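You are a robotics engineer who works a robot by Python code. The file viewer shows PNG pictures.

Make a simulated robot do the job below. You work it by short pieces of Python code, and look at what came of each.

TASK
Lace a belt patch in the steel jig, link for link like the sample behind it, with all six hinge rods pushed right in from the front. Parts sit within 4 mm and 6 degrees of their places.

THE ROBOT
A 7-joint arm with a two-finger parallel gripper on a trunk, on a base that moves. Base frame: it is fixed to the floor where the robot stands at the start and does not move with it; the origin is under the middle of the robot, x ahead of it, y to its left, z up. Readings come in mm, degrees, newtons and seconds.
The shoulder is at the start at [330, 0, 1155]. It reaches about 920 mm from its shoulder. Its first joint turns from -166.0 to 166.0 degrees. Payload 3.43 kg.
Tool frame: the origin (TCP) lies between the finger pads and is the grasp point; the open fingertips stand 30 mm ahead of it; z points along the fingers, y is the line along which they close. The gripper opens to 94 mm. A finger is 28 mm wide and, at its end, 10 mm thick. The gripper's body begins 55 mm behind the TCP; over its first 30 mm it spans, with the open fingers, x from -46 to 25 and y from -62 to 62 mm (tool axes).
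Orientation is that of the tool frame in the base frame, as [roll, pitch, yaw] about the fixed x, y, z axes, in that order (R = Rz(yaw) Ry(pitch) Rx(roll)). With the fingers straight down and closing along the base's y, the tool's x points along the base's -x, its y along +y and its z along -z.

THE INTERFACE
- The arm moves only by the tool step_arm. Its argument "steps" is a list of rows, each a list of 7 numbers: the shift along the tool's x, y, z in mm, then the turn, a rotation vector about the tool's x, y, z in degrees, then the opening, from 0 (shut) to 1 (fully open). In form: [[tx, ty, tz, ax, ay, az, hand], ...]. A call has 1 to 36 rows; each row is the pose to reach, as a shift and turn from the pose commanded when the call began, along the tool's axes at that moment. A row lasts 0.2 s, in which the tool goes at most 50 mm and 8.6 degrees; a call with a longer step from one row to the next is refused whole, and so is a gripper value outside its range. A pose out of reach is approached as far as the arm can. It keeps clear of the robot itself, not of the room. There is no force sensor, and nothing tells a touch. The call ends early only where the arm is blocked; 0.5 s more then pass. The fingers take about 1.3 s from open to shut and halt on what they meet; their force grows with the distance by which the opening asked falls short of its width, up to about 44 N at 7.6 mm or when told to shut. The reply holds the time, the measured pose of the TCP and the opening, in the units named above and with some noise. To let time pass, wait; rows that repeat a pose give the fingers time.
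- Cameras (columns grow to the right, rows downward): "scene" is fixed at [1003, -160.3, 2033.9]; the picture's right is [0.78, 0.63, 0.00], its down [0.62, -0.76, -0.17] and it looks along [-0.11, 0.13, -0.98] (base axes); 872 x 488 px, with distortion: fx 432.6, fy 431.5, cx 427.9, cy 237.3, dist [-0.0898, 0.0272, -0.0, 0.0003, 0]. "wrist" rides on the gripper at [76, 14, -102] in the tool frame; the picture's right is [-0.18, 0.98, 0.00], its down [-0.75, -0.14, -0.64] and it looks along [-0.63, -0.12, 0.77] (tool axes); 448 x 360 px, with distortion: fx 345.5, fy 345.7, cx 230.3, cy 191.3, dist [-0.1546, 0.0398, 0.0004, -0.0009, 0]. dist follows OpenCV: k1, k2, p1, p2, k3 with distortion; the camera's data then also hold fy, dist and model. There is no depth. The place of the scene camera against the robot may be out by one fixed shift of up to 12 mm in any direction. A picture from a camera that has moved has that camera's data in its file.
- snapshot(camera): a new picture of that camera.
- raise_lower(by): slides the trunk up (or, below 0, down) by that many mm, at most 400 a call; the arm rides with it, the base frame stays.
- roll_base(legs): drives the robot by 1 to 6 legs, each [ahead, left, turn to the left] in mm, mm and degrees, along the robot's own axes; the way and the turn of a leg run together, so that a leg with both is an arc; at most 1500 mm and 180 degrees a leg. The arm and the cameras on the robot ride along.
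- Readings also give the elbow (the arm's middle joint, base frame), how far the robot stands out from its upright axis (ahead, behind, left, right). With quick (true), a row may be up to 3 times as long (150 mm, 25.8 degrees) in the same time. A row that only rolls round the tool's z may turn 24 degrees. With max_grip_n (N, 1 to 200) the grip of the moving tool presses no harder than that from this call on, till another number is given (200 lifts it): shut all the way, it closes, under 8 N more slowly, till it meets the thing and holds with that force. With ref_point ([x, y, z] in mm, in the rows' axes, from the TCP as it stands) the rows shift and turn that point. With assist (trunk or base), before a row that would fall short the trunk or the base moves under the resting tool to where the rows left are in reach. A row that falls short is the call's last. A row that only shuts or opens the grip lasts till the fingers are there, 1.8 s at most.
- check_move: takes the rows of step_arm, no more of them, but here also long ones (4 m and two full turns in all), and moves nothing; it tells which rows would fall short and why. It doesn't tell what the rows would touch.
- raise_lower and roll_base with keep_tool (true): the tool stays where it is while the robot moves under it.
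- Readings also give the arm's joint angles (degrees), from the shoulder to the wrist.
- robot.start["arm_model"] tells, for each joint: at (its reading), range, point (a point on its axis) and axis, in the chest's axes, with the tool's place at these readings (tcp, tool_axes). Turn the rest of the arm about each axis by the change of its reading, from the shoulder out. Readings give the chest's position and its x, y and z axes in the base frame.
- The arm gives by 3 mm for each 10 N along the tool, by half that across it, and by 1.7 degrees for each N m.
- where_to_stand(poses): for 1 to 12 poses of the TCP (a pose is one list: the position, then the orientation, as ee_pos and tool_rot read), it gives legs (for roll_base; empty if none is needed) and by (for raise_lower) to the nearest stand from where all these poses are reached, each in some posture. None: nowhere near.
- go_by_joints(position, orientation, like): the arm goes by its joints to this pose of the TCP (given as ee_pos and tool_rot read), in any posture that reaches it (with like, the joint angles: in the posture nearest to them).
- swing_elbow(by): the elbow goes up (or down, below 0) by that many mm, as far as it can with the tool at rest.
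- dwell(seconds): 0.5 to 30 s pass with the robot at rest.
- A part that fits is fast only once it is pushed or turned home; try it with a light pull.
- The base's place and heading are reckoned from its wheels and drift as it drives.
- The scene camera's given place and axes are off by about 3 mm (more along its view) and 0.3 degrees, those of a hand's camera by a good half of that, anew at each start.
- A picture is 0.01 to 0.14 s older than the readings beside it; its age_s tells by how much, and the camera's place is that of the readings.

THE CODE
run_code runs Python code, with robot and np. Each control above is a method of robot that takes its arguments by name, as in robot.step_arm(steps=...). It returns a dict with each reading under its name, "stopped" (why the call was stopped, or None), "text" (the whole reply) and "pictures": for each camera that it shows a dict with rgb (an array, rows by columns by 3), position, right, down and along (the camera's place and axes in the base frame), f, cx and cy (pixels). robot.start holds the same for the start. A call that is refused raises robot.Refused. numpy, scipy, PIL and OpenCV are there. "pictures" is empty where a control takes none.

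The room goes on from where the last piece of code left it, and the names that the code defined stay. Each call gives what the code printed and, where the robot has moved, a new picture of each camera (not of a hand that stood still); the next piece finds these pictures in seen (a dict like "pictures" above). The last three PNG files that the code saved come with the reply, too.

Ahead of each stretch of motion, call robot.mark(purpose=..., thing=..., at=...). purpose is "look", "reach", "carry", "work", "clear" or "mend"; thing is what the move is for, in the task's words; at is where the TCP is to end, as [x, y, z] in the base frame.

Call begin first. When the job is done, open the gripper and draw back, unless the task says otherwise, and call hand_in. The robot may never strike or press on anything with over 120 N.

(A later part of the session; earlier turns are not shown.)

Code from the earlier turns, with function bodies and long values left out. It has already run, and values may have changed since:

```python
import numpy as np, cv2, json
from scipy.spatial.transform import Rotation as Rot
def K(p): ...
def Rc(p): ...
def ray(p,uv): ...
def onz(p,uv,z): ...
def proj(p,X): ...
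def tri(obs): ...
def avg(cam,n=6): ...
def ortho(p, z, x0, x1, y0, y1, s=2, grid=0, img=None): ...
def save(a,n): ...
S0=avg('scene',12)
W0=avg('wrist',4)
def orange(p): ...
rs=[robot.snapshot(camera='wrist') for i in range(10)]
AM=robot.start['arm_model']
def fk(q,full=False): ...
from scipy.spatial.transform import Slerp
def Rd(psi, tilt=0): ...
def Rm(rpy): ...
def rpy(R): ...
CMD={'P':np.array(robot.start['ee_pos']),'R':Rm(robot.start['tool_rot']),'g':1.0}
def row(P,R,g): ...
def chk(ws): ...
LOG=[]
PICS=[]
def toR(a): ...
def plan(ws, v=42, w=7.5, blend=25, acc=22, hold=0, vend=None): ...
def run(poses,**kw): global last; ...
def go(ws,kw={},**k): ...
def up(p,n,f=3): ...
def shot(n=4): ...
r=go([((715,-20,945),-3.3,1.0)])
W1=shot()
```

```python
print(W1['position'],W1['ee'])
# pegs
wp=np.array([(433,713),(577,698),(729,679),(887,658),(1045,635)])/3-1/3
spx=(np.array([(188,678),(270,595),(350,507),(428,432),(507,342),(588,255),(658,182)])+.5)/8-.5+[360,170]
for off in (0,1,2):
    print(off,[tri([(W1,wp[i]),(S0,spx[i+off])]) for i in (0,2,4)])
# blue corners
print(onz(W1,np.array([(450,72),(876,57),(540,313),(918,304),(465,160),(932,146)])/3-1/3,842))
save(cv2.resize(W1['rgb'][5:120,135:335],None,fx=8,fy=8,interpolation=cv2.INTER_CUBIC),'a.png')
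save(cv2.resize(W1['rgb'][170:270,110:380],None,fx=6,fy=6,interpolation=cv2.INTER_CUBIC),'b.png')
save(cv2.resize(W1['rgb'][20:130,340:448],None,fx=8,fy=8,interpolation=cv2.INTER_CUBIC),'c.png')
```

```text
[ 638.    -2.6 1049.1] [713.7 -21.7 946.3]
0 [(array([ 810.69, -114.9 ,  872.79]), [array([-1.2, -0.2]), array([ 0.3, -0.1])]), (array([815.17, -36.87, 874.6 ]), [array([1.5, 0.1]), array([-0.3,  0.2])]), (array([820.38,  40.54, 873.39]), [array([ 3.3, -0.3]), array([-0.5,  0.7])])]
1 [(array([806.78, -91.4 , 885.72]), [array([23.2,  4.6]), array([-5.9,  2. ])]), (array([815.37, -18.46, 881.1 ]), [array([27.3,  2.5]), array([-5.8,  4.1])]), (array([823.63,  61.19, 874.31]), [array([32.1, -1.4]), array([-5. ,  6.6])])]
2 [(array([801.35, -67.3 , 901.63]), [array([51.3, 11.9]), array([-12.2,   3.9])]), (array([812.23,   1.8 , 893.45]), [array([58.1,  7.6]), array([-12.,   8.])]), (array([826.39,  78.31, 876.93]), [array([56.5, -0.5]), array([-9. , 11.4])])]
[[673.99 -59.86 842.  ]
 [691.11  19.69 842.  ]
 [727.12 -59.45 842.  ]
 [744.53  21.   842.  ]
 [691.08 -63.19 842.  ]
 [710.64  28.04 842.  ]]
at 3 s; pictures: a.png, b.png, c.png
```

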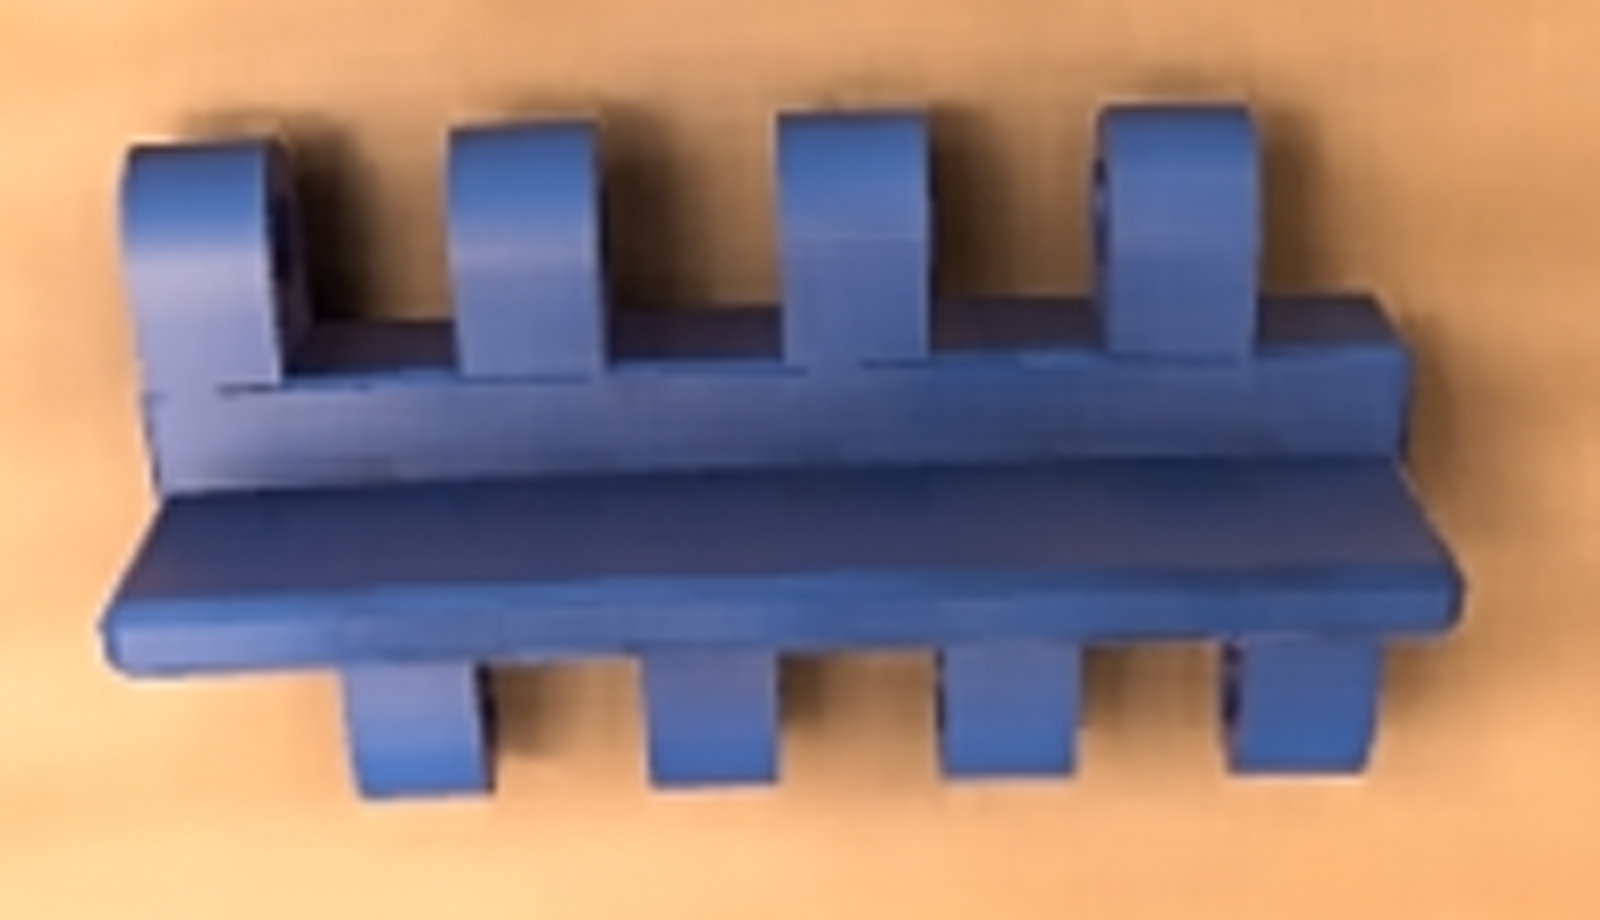

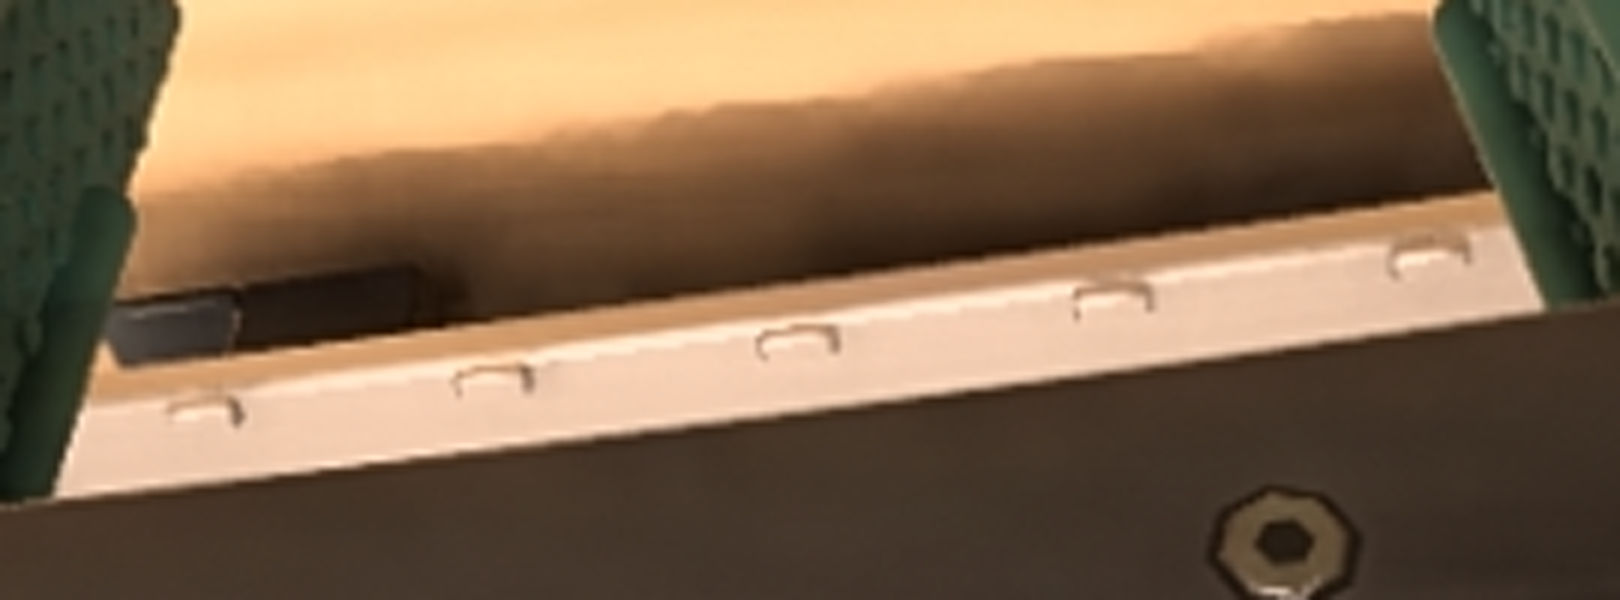

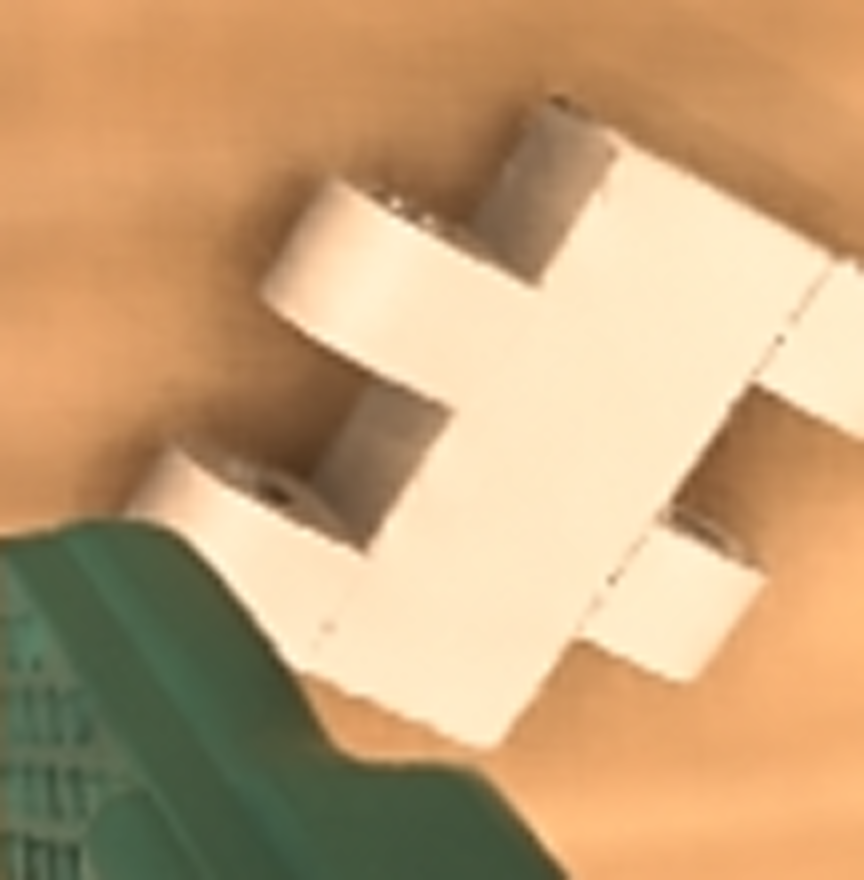

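```python
def zz(pts,f,ox,oy): return (np.array(pts,float)+.5)/f-.5+[ox,oy]
a=zz([(12,315),(65,265),(122,222),(178,180),(120,405),(177,361),(234,320),(293,275)],8,360,170)
b=zz([(197,145),(522,125),(852,112),(1178,107),(425,795),(713,783),(1010,775),(1298,770)],8,135,5)
for i in range(8): print(tri([(S0,a[i]),(W1,b[i])]))
for z in (815,820,825,830):
    X=onz(W1,b,z); Y=onz(S0,a,z); print(z,np.linalg.norm(X[3]-X[0])/3,np.linalg.norm(X[7]-X[4])/3,np.linalg.norm(Y[3]-Y[0])/3,np.linalg.norm(Y[7]-Y[4])/3,X.mean(0),Y.mean(0))
print(onz(W1,wp,872)); print(onz(S0,spx,872))
```

```text
(array([673.99, -54.23, 845.01]), [array([ 0.3, -0.1]), array([-1.3, -0.5])])
(array([677.91, -29.94, 851.32]), [array([-0.1,  0. ]), array([0.3, 0.1])])
(array([682.98,  -6.65, 851.24]), [array([-0.5,  0.3]), array([2.9, 0.2])])
(array([688.12,  16.49, 849.41]), [array([-0.7,  0.7]), array([ 5.3, -0.3])])
(array([725.57, -54.42, 847.  ]), [array([ 0.5, -0.2]), array([-2.3, -0.4])])
(array([730.47, -30.76, 847.62]), [array([ 0.1, -0.1]), array([-0.5, -0. ])])
(array([736.09,  -7.22, 846.49]), [array([-0.1,  0.1]), array([0.5, 0. ])])
(array([741.54,  16.97, 845.68]), [array([-0.5,  0.5]), array([ 3.1, -0.2])])
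815 26.41535363330722 26.828916348424453 26.015608491528635 26.15548343368069 [718.2  -21.96 815.  ] [698.8  -14.18 815.  ]
820 25.851164106752176 26.255893786518765 25.908890924494717 26.048192091348767 [716.48 -21.55 820.  ] [700.05 -14.78 820.  ]
825 25.286974580197136 25.68287122461307 25.8021733574608 25.9409007490168 [714.77 -21.13 825.  ] [701.29 -15.38 825.  ]
830 24.722785053642074 25.109848662707382 25.69545579042688 25.83360940668487 [713.06 -20.72 830.  ] [702.54 -15.98 830.  ]
[[ 811.89 -114.55  872.  ]
 [ 815.09  -76.74  872.  ]
 [ 817.47  -38.41  872.  ]
 [ 819.7     0.22  872.  ]
 [ 821.5    38.45  872.  ]]
[[ 810.07 -115.69  872.  ]
 [ 813.36  -76.21  872.  ]
 [ 815.01  -35.55  872.  ]
 [ 819.04    1.5   872.  ]
 [ 819.99   43.17  872.  ]
 [ 822.15   84.84  872.  ]
 [ 824.52  120.59  872.  ]]
at 3 s; pictures: none, as the robot has not moved
```

```python
S1=seen['scene'] if 'scene' in seen else avg('scene',2)
S1=avg('scene',4)
for z in (0,200,400): print(z,onz(S1,[(318,32),(358,15),(332,36),(300,0)],z)[:,:2].tolist())
print(onz(S1,[(345,130),(272,208),(310,175),(235,185),(320,95)],100))
save(ortho(S1,100,-500,900,-700,1100,s=0.8,grid=100),'o.png')
```

```text
0 [[-383.52937536829904, 612.5394903753161], [-283.988035519669, 824.9254936055911], [-307.2301713021302, 640.785414593086], [-600.4346235956291, 700.6275866212848]]
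200 [[-247.18743374203427, 536.5436704849267], [-157.43431748833336, 728.045067468063], [-178.39097849008135, 562.012081135877], [-442.7636836678423, 615.9697778183659]]
400 [[-110.8454921157695, 460.5478505945371], [-30.880599456997516, 631.164641330535], [-49.55178567803273, 483.2387476786682], [-285.0927437400553, 531.3119690154467]]
[[ 151.62  257.61  100.  ]
 [ 139.58 -247.46  100.  ]
 [ 171.95  -16.01  100.  ]
 [ -76.91 -277.8   100.  ]
 [ -67.44  319.13  100.  ]]
at 3 s; pictures: o.png
```

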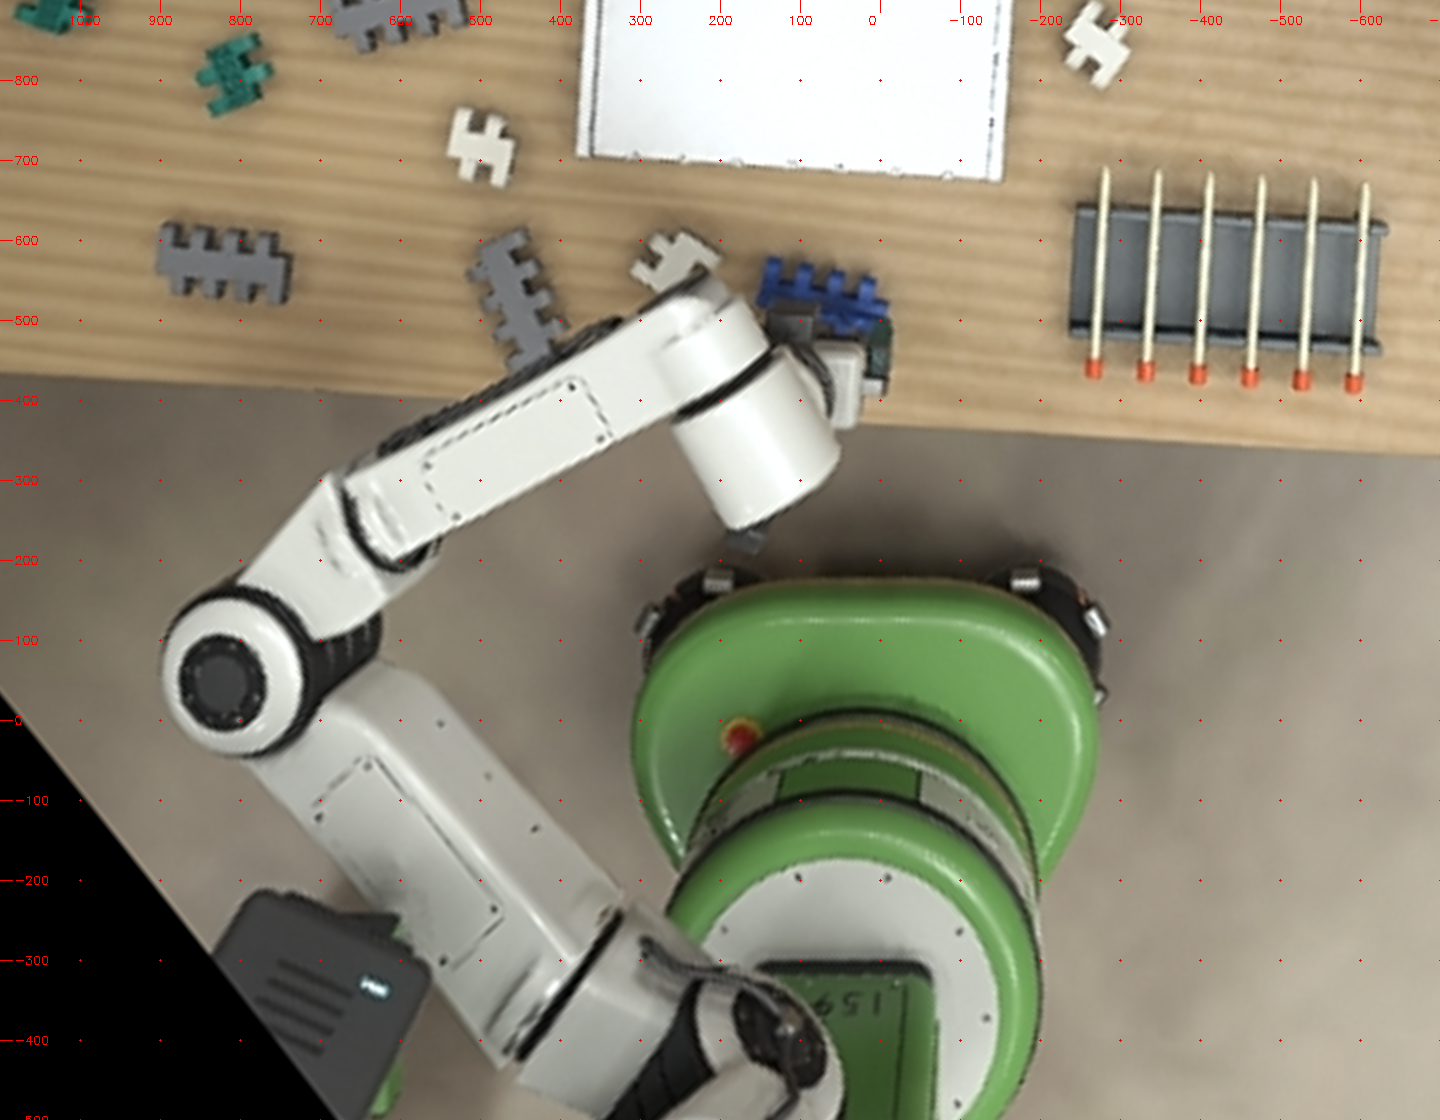

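```python
robot.mark(purpose='reach',thing='long grey link',at=[880,170,946])
def roll(a,l,t=0,**kw):
    global last
    b0=last['robot x, y, heading']; e0=np.array(last['ee_pos']); R0=Rm(last['tool_rot'])
    r=robot.roll_base(legs=[[a,l,t]],**kw); last=r
    print(r['text'])
    b1=r['robot x, y, heading']
    if not kw.get('keep_tool'):
        dR=Rot.from_euler('z',b1[2]-b0[2],degrees=True).as_matrix()
        CMD['P']=dR@(CMD['P']-[b0[0],b0[1],0])+[b1[0],b1[1],0]; CMD['R']=dR@CMD['R']
    print('cmd',CMD['P'],rpy(CMD['R']))
    return r
roll(165,190)
W2=shot(); up(W2,'w.png')
```

```text
time: 5.6
ee_pos: [876.7, 166.9, 946.2]
tool_rot: [-179.8, 0.0, 176.8]
grip_width: 94.1
joint angles: [-54.1, 82.1, 84.2, 115.4, -85.3, -98.4, -57.1]
elbow: [737.7, 465.6, 1106.2]
trunk travel left (down, up): [-348.0, 262.0]
robot x, y, heading: [161.0, 187.1, -0.2]
stands out: [818.0, 450.0, 352.0, 314.0]
chest position: [492.5, 188.3, 1152.4]
chest axes: [[1.0, 0.0011, -0.0003], [-0.0011, 1.0, -0.0001], [0.0003, 0.0001, 1.0]]
cmd [874.14 162.12 945.  ] [180.    0.  176.3]
at 6 s; pictures: scene, wrist, w.png
```

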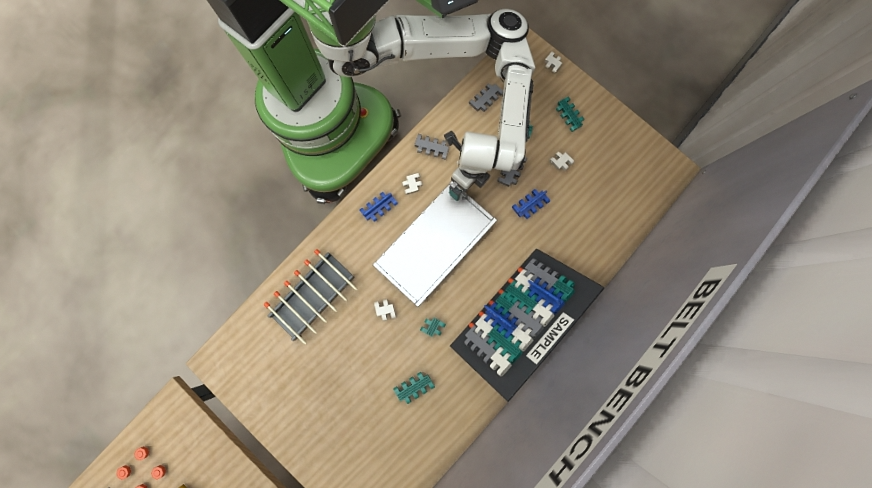

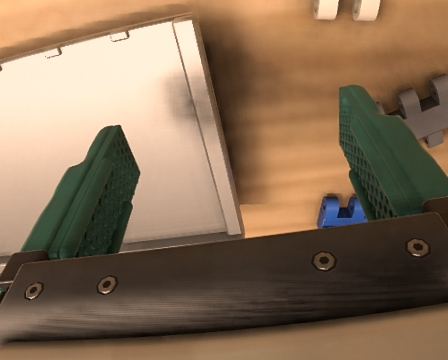

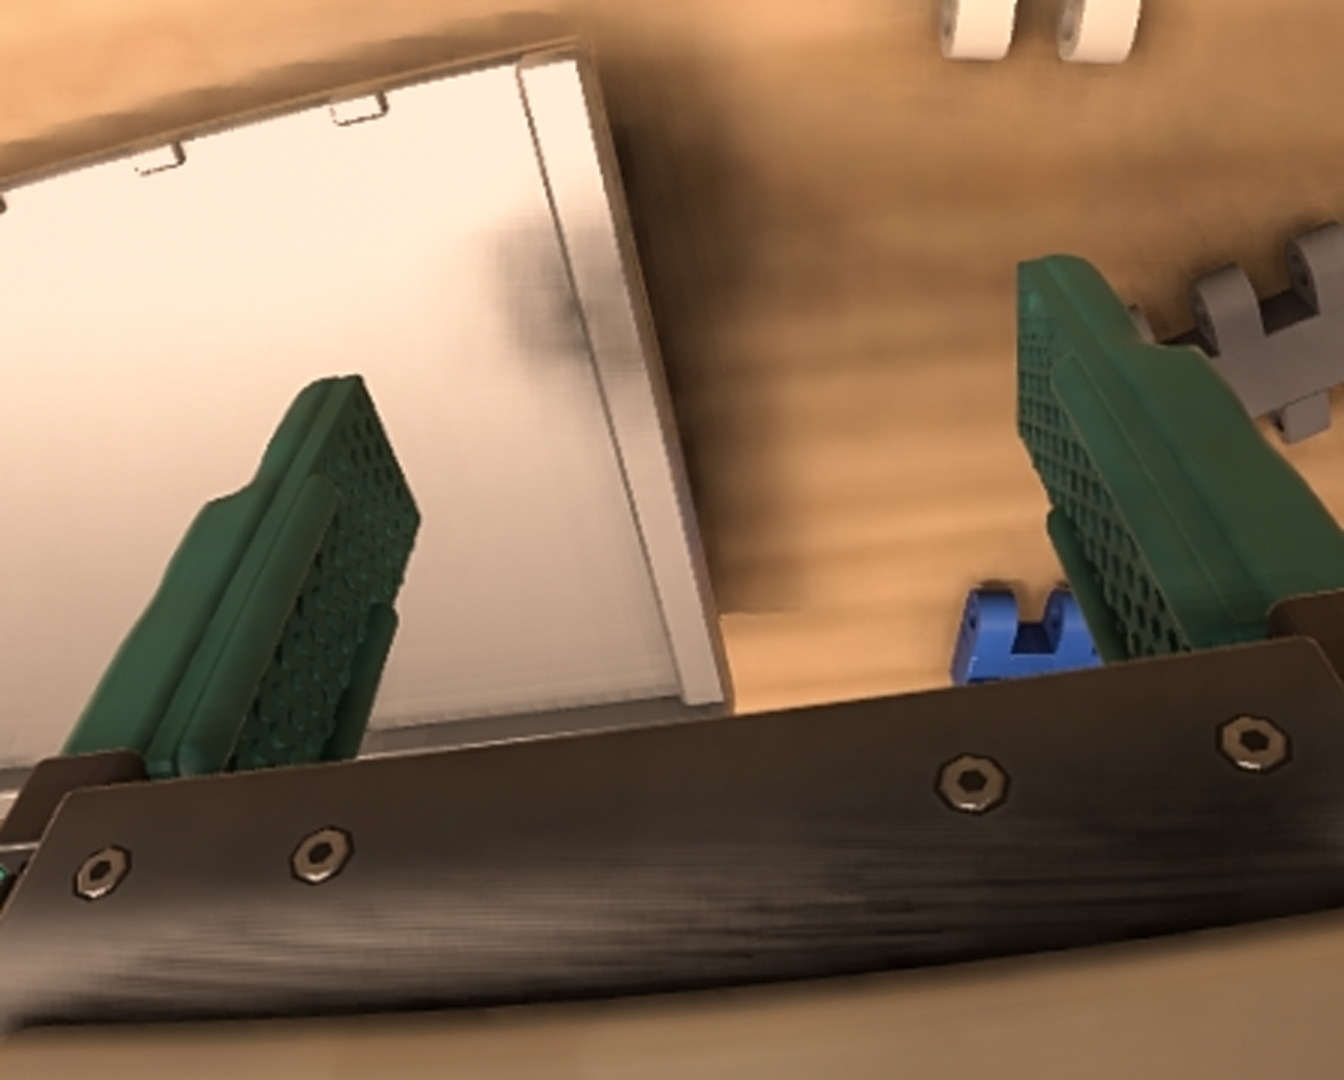

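```python
CMD['P']=np.array([877.2,167.4,945.7]); CMD['R']=Rd(-3.35)
def crop(p,x0,x1,y0,y1,f,n,gam=1.0,grid=10):
    a=cv2.resize(p['rgb'][y0:y1,x0:x1],None,fx=f,fy=f,interpolation=cv2.INTER_CUBIC)
    if gam!=1: a=(255*(a/255.)**gam).astype(np.uint8)
    a=a.copy()
    if grid:
        for x in range(-(-x0//grid)*grid,x1,grid):
            c=int((x-x0+.5)*f); cv2.line(a,(c,0),(c,8),(0,255,255),1); cv2.putText(a,str(x),(c-12,20),0,0.4,(0,255,255),1)
            for y in range(-(-y0//grid)*grid,y1,grid): cv2.circle(a,(c,int((y-y0+.5)*f)),1,(0,255,255),-1)
        for y in range(-(-y0//grid)*grid,y1,grid):
            c=int((y-y0+.5)*f); cv2.line(a,(0,c),(8,c),(0,255,255),1); cv2.putText(a,str(y),(10,c+4),0,0.4,(0,255,255),1)
    if n: save(a,n)
    return a
crop(W2,0,220,0,90,7,'a.png'); crop(W2,110,260,190,265,10,'b.png'); crop(W2,300,448,60,240,6,'c.png',0.7)
```

```text
at 6 s; pictures: a.png, b.png, c.png
```

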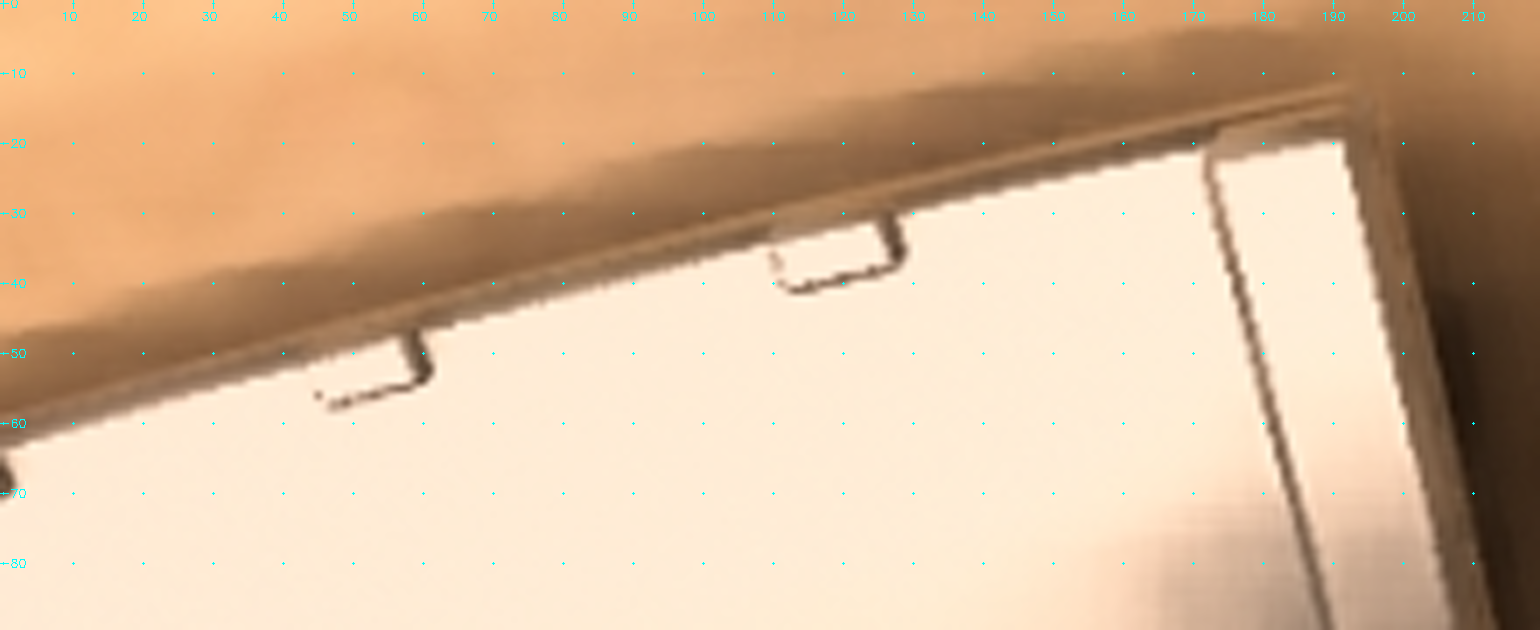

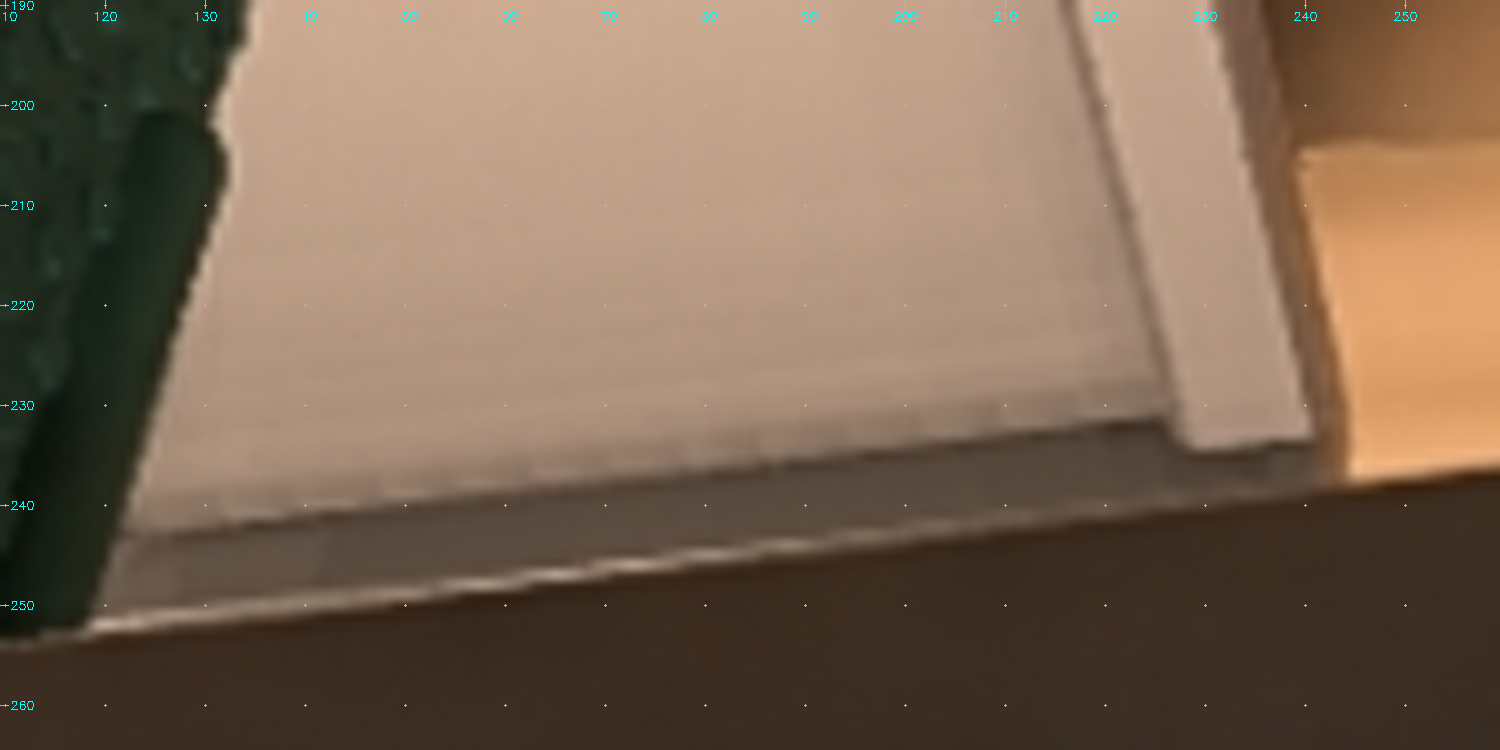

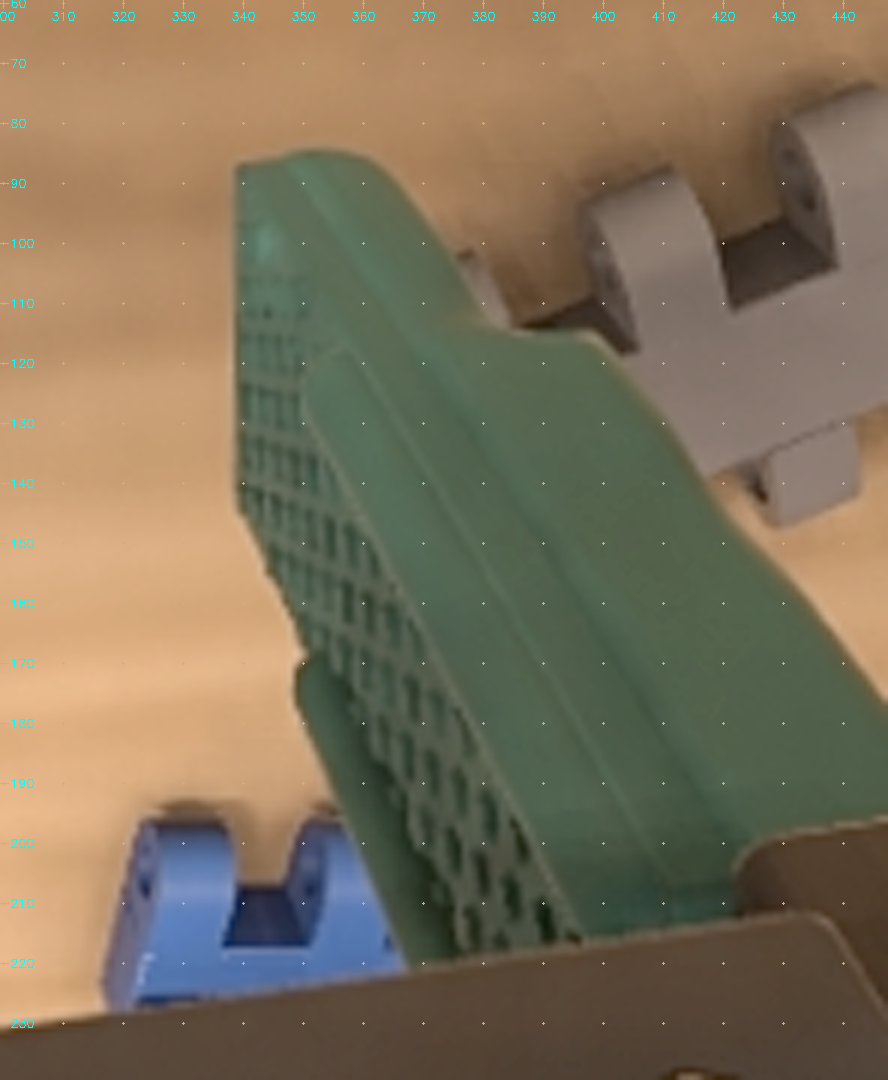

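```python
# camera in tool frame, as given
def camtool(p):
    R=p['R']; return R.T@(p['position']-p['ee']), R.T@Rc(p)
for p in (W1,W2): print(camtool(p)[0],camtool(p)[1].T.round(4).tolist())
W0['ee']=np.array(robot.start['ee_pos']);W0['R']=Rm(robot.start['tool_rot']);print(camtool(W0)[0],camtool(W0)[1].T.round(4).tolist())
tc=np.mean([camtool(p)[0] for p in (W0,W1,W2)],0); Rt=Rot.from_matrix([camtool(p)[1] for p in (W0,W1,W2)]).mean().as_matrix()
def toolcam(p):
    q=dict(p); q['position']=tc; q['right'],q['down'],q['along']=Rt.T; return q
T=toolcam(W2)
for uv,y in [((338.5,87),47),((338.5,144),47),((119.5,125),-47),((139.5,172),-47),((351,122),47),((349,170),47)]:
    d=ray(T,uv)[0]; print(uv,tc+d*(y-tc[1])/d[1], tc+d*(30-tc[2])/d[2])
for z in (860,865,870):
    print(z); print(onz(W2,[(43.5,51),(58,47.5),(109.5,34),(125.5,30),(46,58),(60,54.5),(112,41.5),(128,37.5),(172.5,22.5),(191.5,19.5),(228,234.5),(240.5,233.3),(226,231),(123,243),(119,252),(1,63.5)],z).round(1).tolist())
crop(W2,60,160,110,210,10,'a.png',0.7);crop(W2,320,420,70,190,9,'b.png',0.7)
```

```text
[  76.37   14.08 -103.12] [[-0.182, 0.9833, -0.0002], [-0.7539, -0.1397, -0.6419], [-0.6313, -0.1167, 0.7668]]
[  76.31   15.61 -102.56] [[-0.1864, 0.9825, -0.0016], [-0.7523, -0.1437, -0.6429], [-0.6319, -0.1187, 0.7659]]
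[  76.67   14.73 -102.8 ] [[-0.1835, 0.983, 0.0017], [-0.7543, -0.1397, -0.6415], [-0.6304, -0.119, 0.7671]]
(338.5, 87) [16.13 47.   24.99] [13.76 48.26 30.  ]
(338.5, 144) [-10.95  47.    25.13] [-14.27  48.23  30.  ]
(119.5, 125) [ 13.02 -47.    30.93] [ 13.46 -46.57  30.  ]
(139.5, 172) [-13.42 -47.    30.85] [-12.85 -46.61  30.  ]
(351, 122) [10.27 47.    6.92] [-3.65 53.77 30.  ]
(349, 170) [-12.23  47.     7.57] [-30.25  53.54  30.  ]
860
[[830.2, 71.6, 860.0], [831.0, 80.8, 860.0], [832.9, 112.3, 860.0], [833.4, 121.5, 860.0], [834.3, 70.9, 860.0], [835.0, 79.9, 860.0], [837.0, 111.9, 860.0], [837.5, 121.3, 860.0], [836.5, 147.0, 860.0], [837.6, 157.1, 860.0], [998.6, 135.9, 860.0], [999.6, 145.9, 860.0], [994.2, 135.4, 860.0], [988.4, 48.2, 860.0], [998.4, 39.5, 860.0], [828.7, 42.2, 860.0]]
865
[[829.5, 74.6, 865.0], [830.3, 83.6, 865.0], [832.0, 114.2, 865.0], [832.5, 123.3, 865.0], [833.4, 73.9, 865.0], [834.1, 82.8, 865.0], [836.1, 113.9, 865.0], [836.5, 123.0, 865.0], [835.6, 148.1, 865.0], [836.7, 157.9, 865.0], [993.3, 137.3, 865.0], [994.3, 147.0, 865.0], [989.1, 136.7, 865.0], [983.5, 51.9, 865.0], [993.1, 43.4, 865.0], [827.9, 46.0, 865.0]]
870
[[828.7, 77.7, 870.0], [829.5, 86.4, 870.0], [831.2, 116.2, 870.0], [831.7, 125.0, 870.0], [832.5, 77.0, 870.0], [833.2, 85.6, 870.0], [835.1, 115.9, 870.0], [835.6, 124.7, 870.0], [834.7, 149.1, 870.0], [835.7, 158.7, 870.0], [988.1, 138.6, 870.0], [989.1, 148.1, 870.0], [984.0, 138.1, 870.0], [978.5, 55.5, 870.0], [987.9, 47.3, 870.0], [827.2, 49.9, 870.0]]
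at 6 s; pictures: a.png, b.png
```

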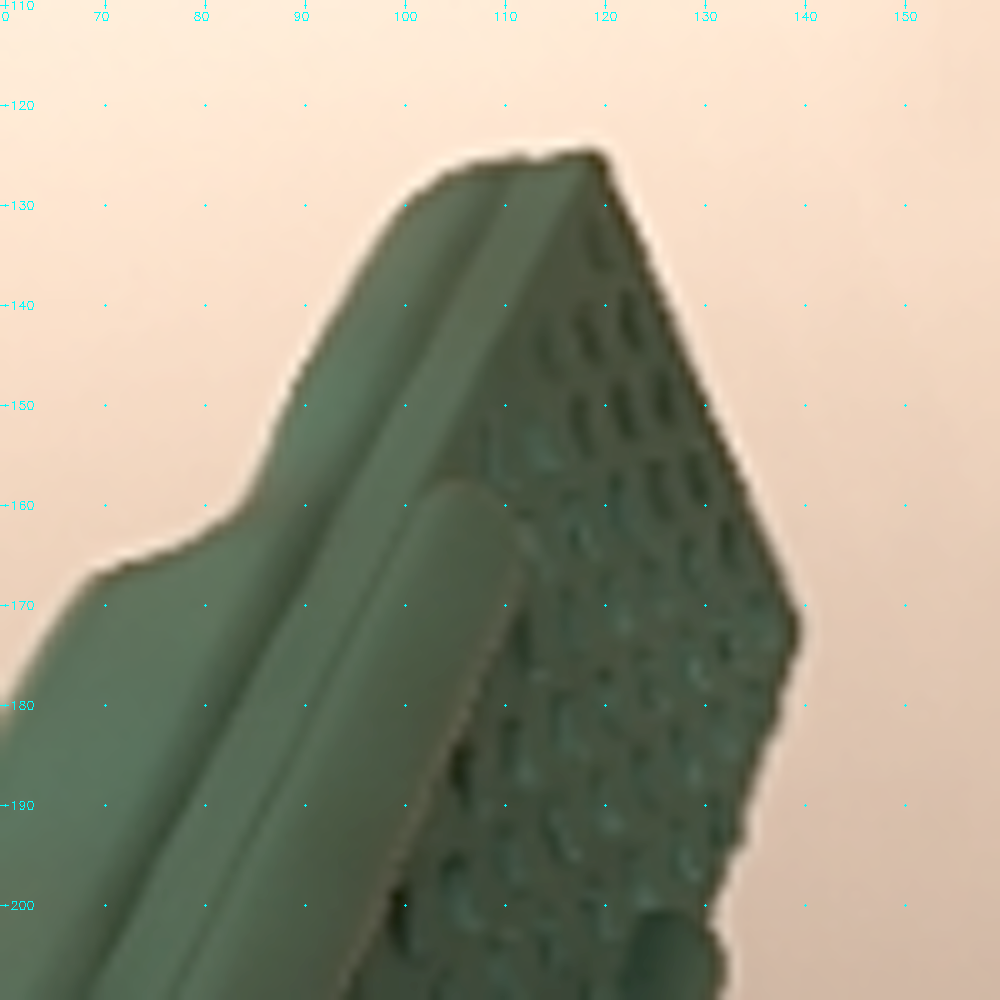

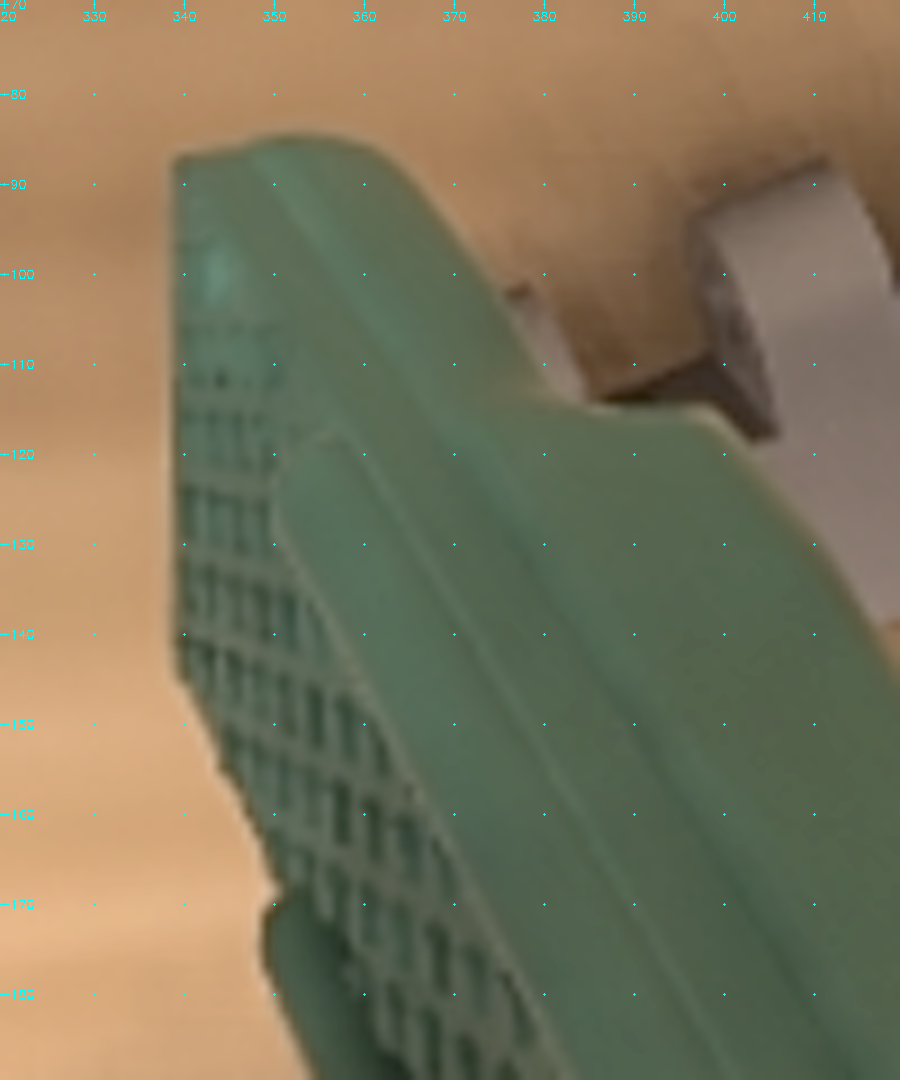

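```python
GEO=dict(p=26.0,kw=11.5,bw=10.0,h=20.0,R=8.5,fh=22.,ft=2.5)
def kn_int(n,G=None):
    G=G or GEO; L=(n-.5)*G['p']+G['kw']
    left=[(-L/2+i*G['p'],-L/2+i*G['p']+G['kw']) for i in range(n)]
    return L,left,[(-b,-a) for a,b in left]
def mask2d(n,yaw,s,size):
    L,le,ri=kn_int(n); G=GEO; m=np.zeros((size*4,size*4),np.uint8)
    c,sn=np.cos(np.radians(yaw)),np.sin(np.radians(yaw))
    def rect(a0,a1,b0,b1):
        P=np.array([(a0,b0),(a1,b0),(a1,b1),(a0,b1)]); X=P[:,0]*c-P[:,1]*sn; Y=P[:,0]*sn+P[:,1]*c
        cv2.fillConvexPoly(m,np.round((np.c_[-Y,-X]*s*4+size*2-.5)*16).astype(np.int32),255,shift=4)
    rect(-L/2,L/2,-G['bw'],G['bw'])
    for a,b in le: rect(a,b,0,G['h']+G['R'])
    for a,b in ri: rect(a,b,-G['h']-G['R'],0)
    return cv2.resize(m,(size,size),interpolation=cv2.INTER_AREA).astype(np.float32)/255
LK={'G1':(4,710,218),'G2':(4,736,445),'G3':(4,930,310),'B1':(4,705,-17),'B2':(4,1037,265),'N1':(4,963,562),'N2':(4,1100,-340),'n1':(2,882,437),'n2':(2,1037,-181),'w1':(2,735,95),'w2':(2,825,246),'w3':(2,1030,428),'w4':(2,830,668),'w5':(2,907,-228)}
SC={};tiles=[]
for k,(n,x,y) in LK.items():
    zt=828; x=1003+(x-1003)*(2034-zt)/(2034-840); y=-160+(y+160)*(2034-zt)/(2034-840)
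    o=ortho(S0,zt,x-85,x+85,y-85,y+85,s=1.5)
    f=o.astype(np.float32); 
    feat=(f[...,2]-f[...,0]*0.64)/(f.sum(2)/3+30) if k[0]!='w' else f[...,2]/255
    if k[0] in 'Nn': feat=(f[...,1]-f[...,0])/(f.sum(2)/3+30)
    best=(-1,)
    for yaw in np.arange(-90,90,1.0):
        t=cv2.GaussianBlur(mask2d(n,yaw,1.5,200 if n==4 else 130),(0,0),1.5)
        res=cv2.matchTemplate(feat.astype(np.float32),t,cv2.TM_CCOEFF_NORMED); _,mx,_,loc=cv2.minMaxLoc(res)
        if mx>best[0]: best=(mx,yaw,loc,t.shape[0])
    mx,yaw,loc,sz=best
    X=x+85-(loc[1]+sz/2)/1.5; Y=y+85-(loc[0]+sz/2)/1.5
    SC[k]=(n,X,Y,yaw); print(k,n,round(X,1),round(Y,1),yaw,round(mx,2))
    m=mask2d(n,yaw,1.5,sz); cs,_=cv2.findContours((m>.5).astype(np.uint8),cv2.RETR_LIST,cv2.CHAIN_APPROX_NONE)
    o=o.copy(); cv2.drawContours(o,cs,-1,(255,0,0),1,offset=loc); cv2.putText(o,k,(5,20),0,0.7,(0,0,0),2); tiles.append(o[:254,:254])
tiles.append(tiles[0]*0)
save(np.vstack([np.hstack(tiles[i*5:i*5+5]) for i in range(3)]),'a.png')
```

```text
G1 4 704.1 223.5 23.0 0.93
G2 4 732.3 452.7 84.0 0.91
G3 4 932.3 317.1 -75.0 0.92
B1 4 701.0 -15.9 78.0 0.93
B2 4 1037.0 268.3 76.0 0.92
N1 4 962.3 570.3 -20.0 0.91
N2 4 1099.3 -340.1 70.0 0.94
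n1 2 881.1 442.7 22.0 0.92
n2 2 1037.0 -182.2 -80.0 0.95
w1 2 732.0 98.6 -34.0 0.94
w2 2 822.9 251.1 77.0 0.94
w3 2 1029.9 434.2 82.0 0.95
w4 2 819.9 684.0 2.0 0.93
w5 2 904.4 -230.4 53.0 0.9
at 6 s; pictures: a.png
```

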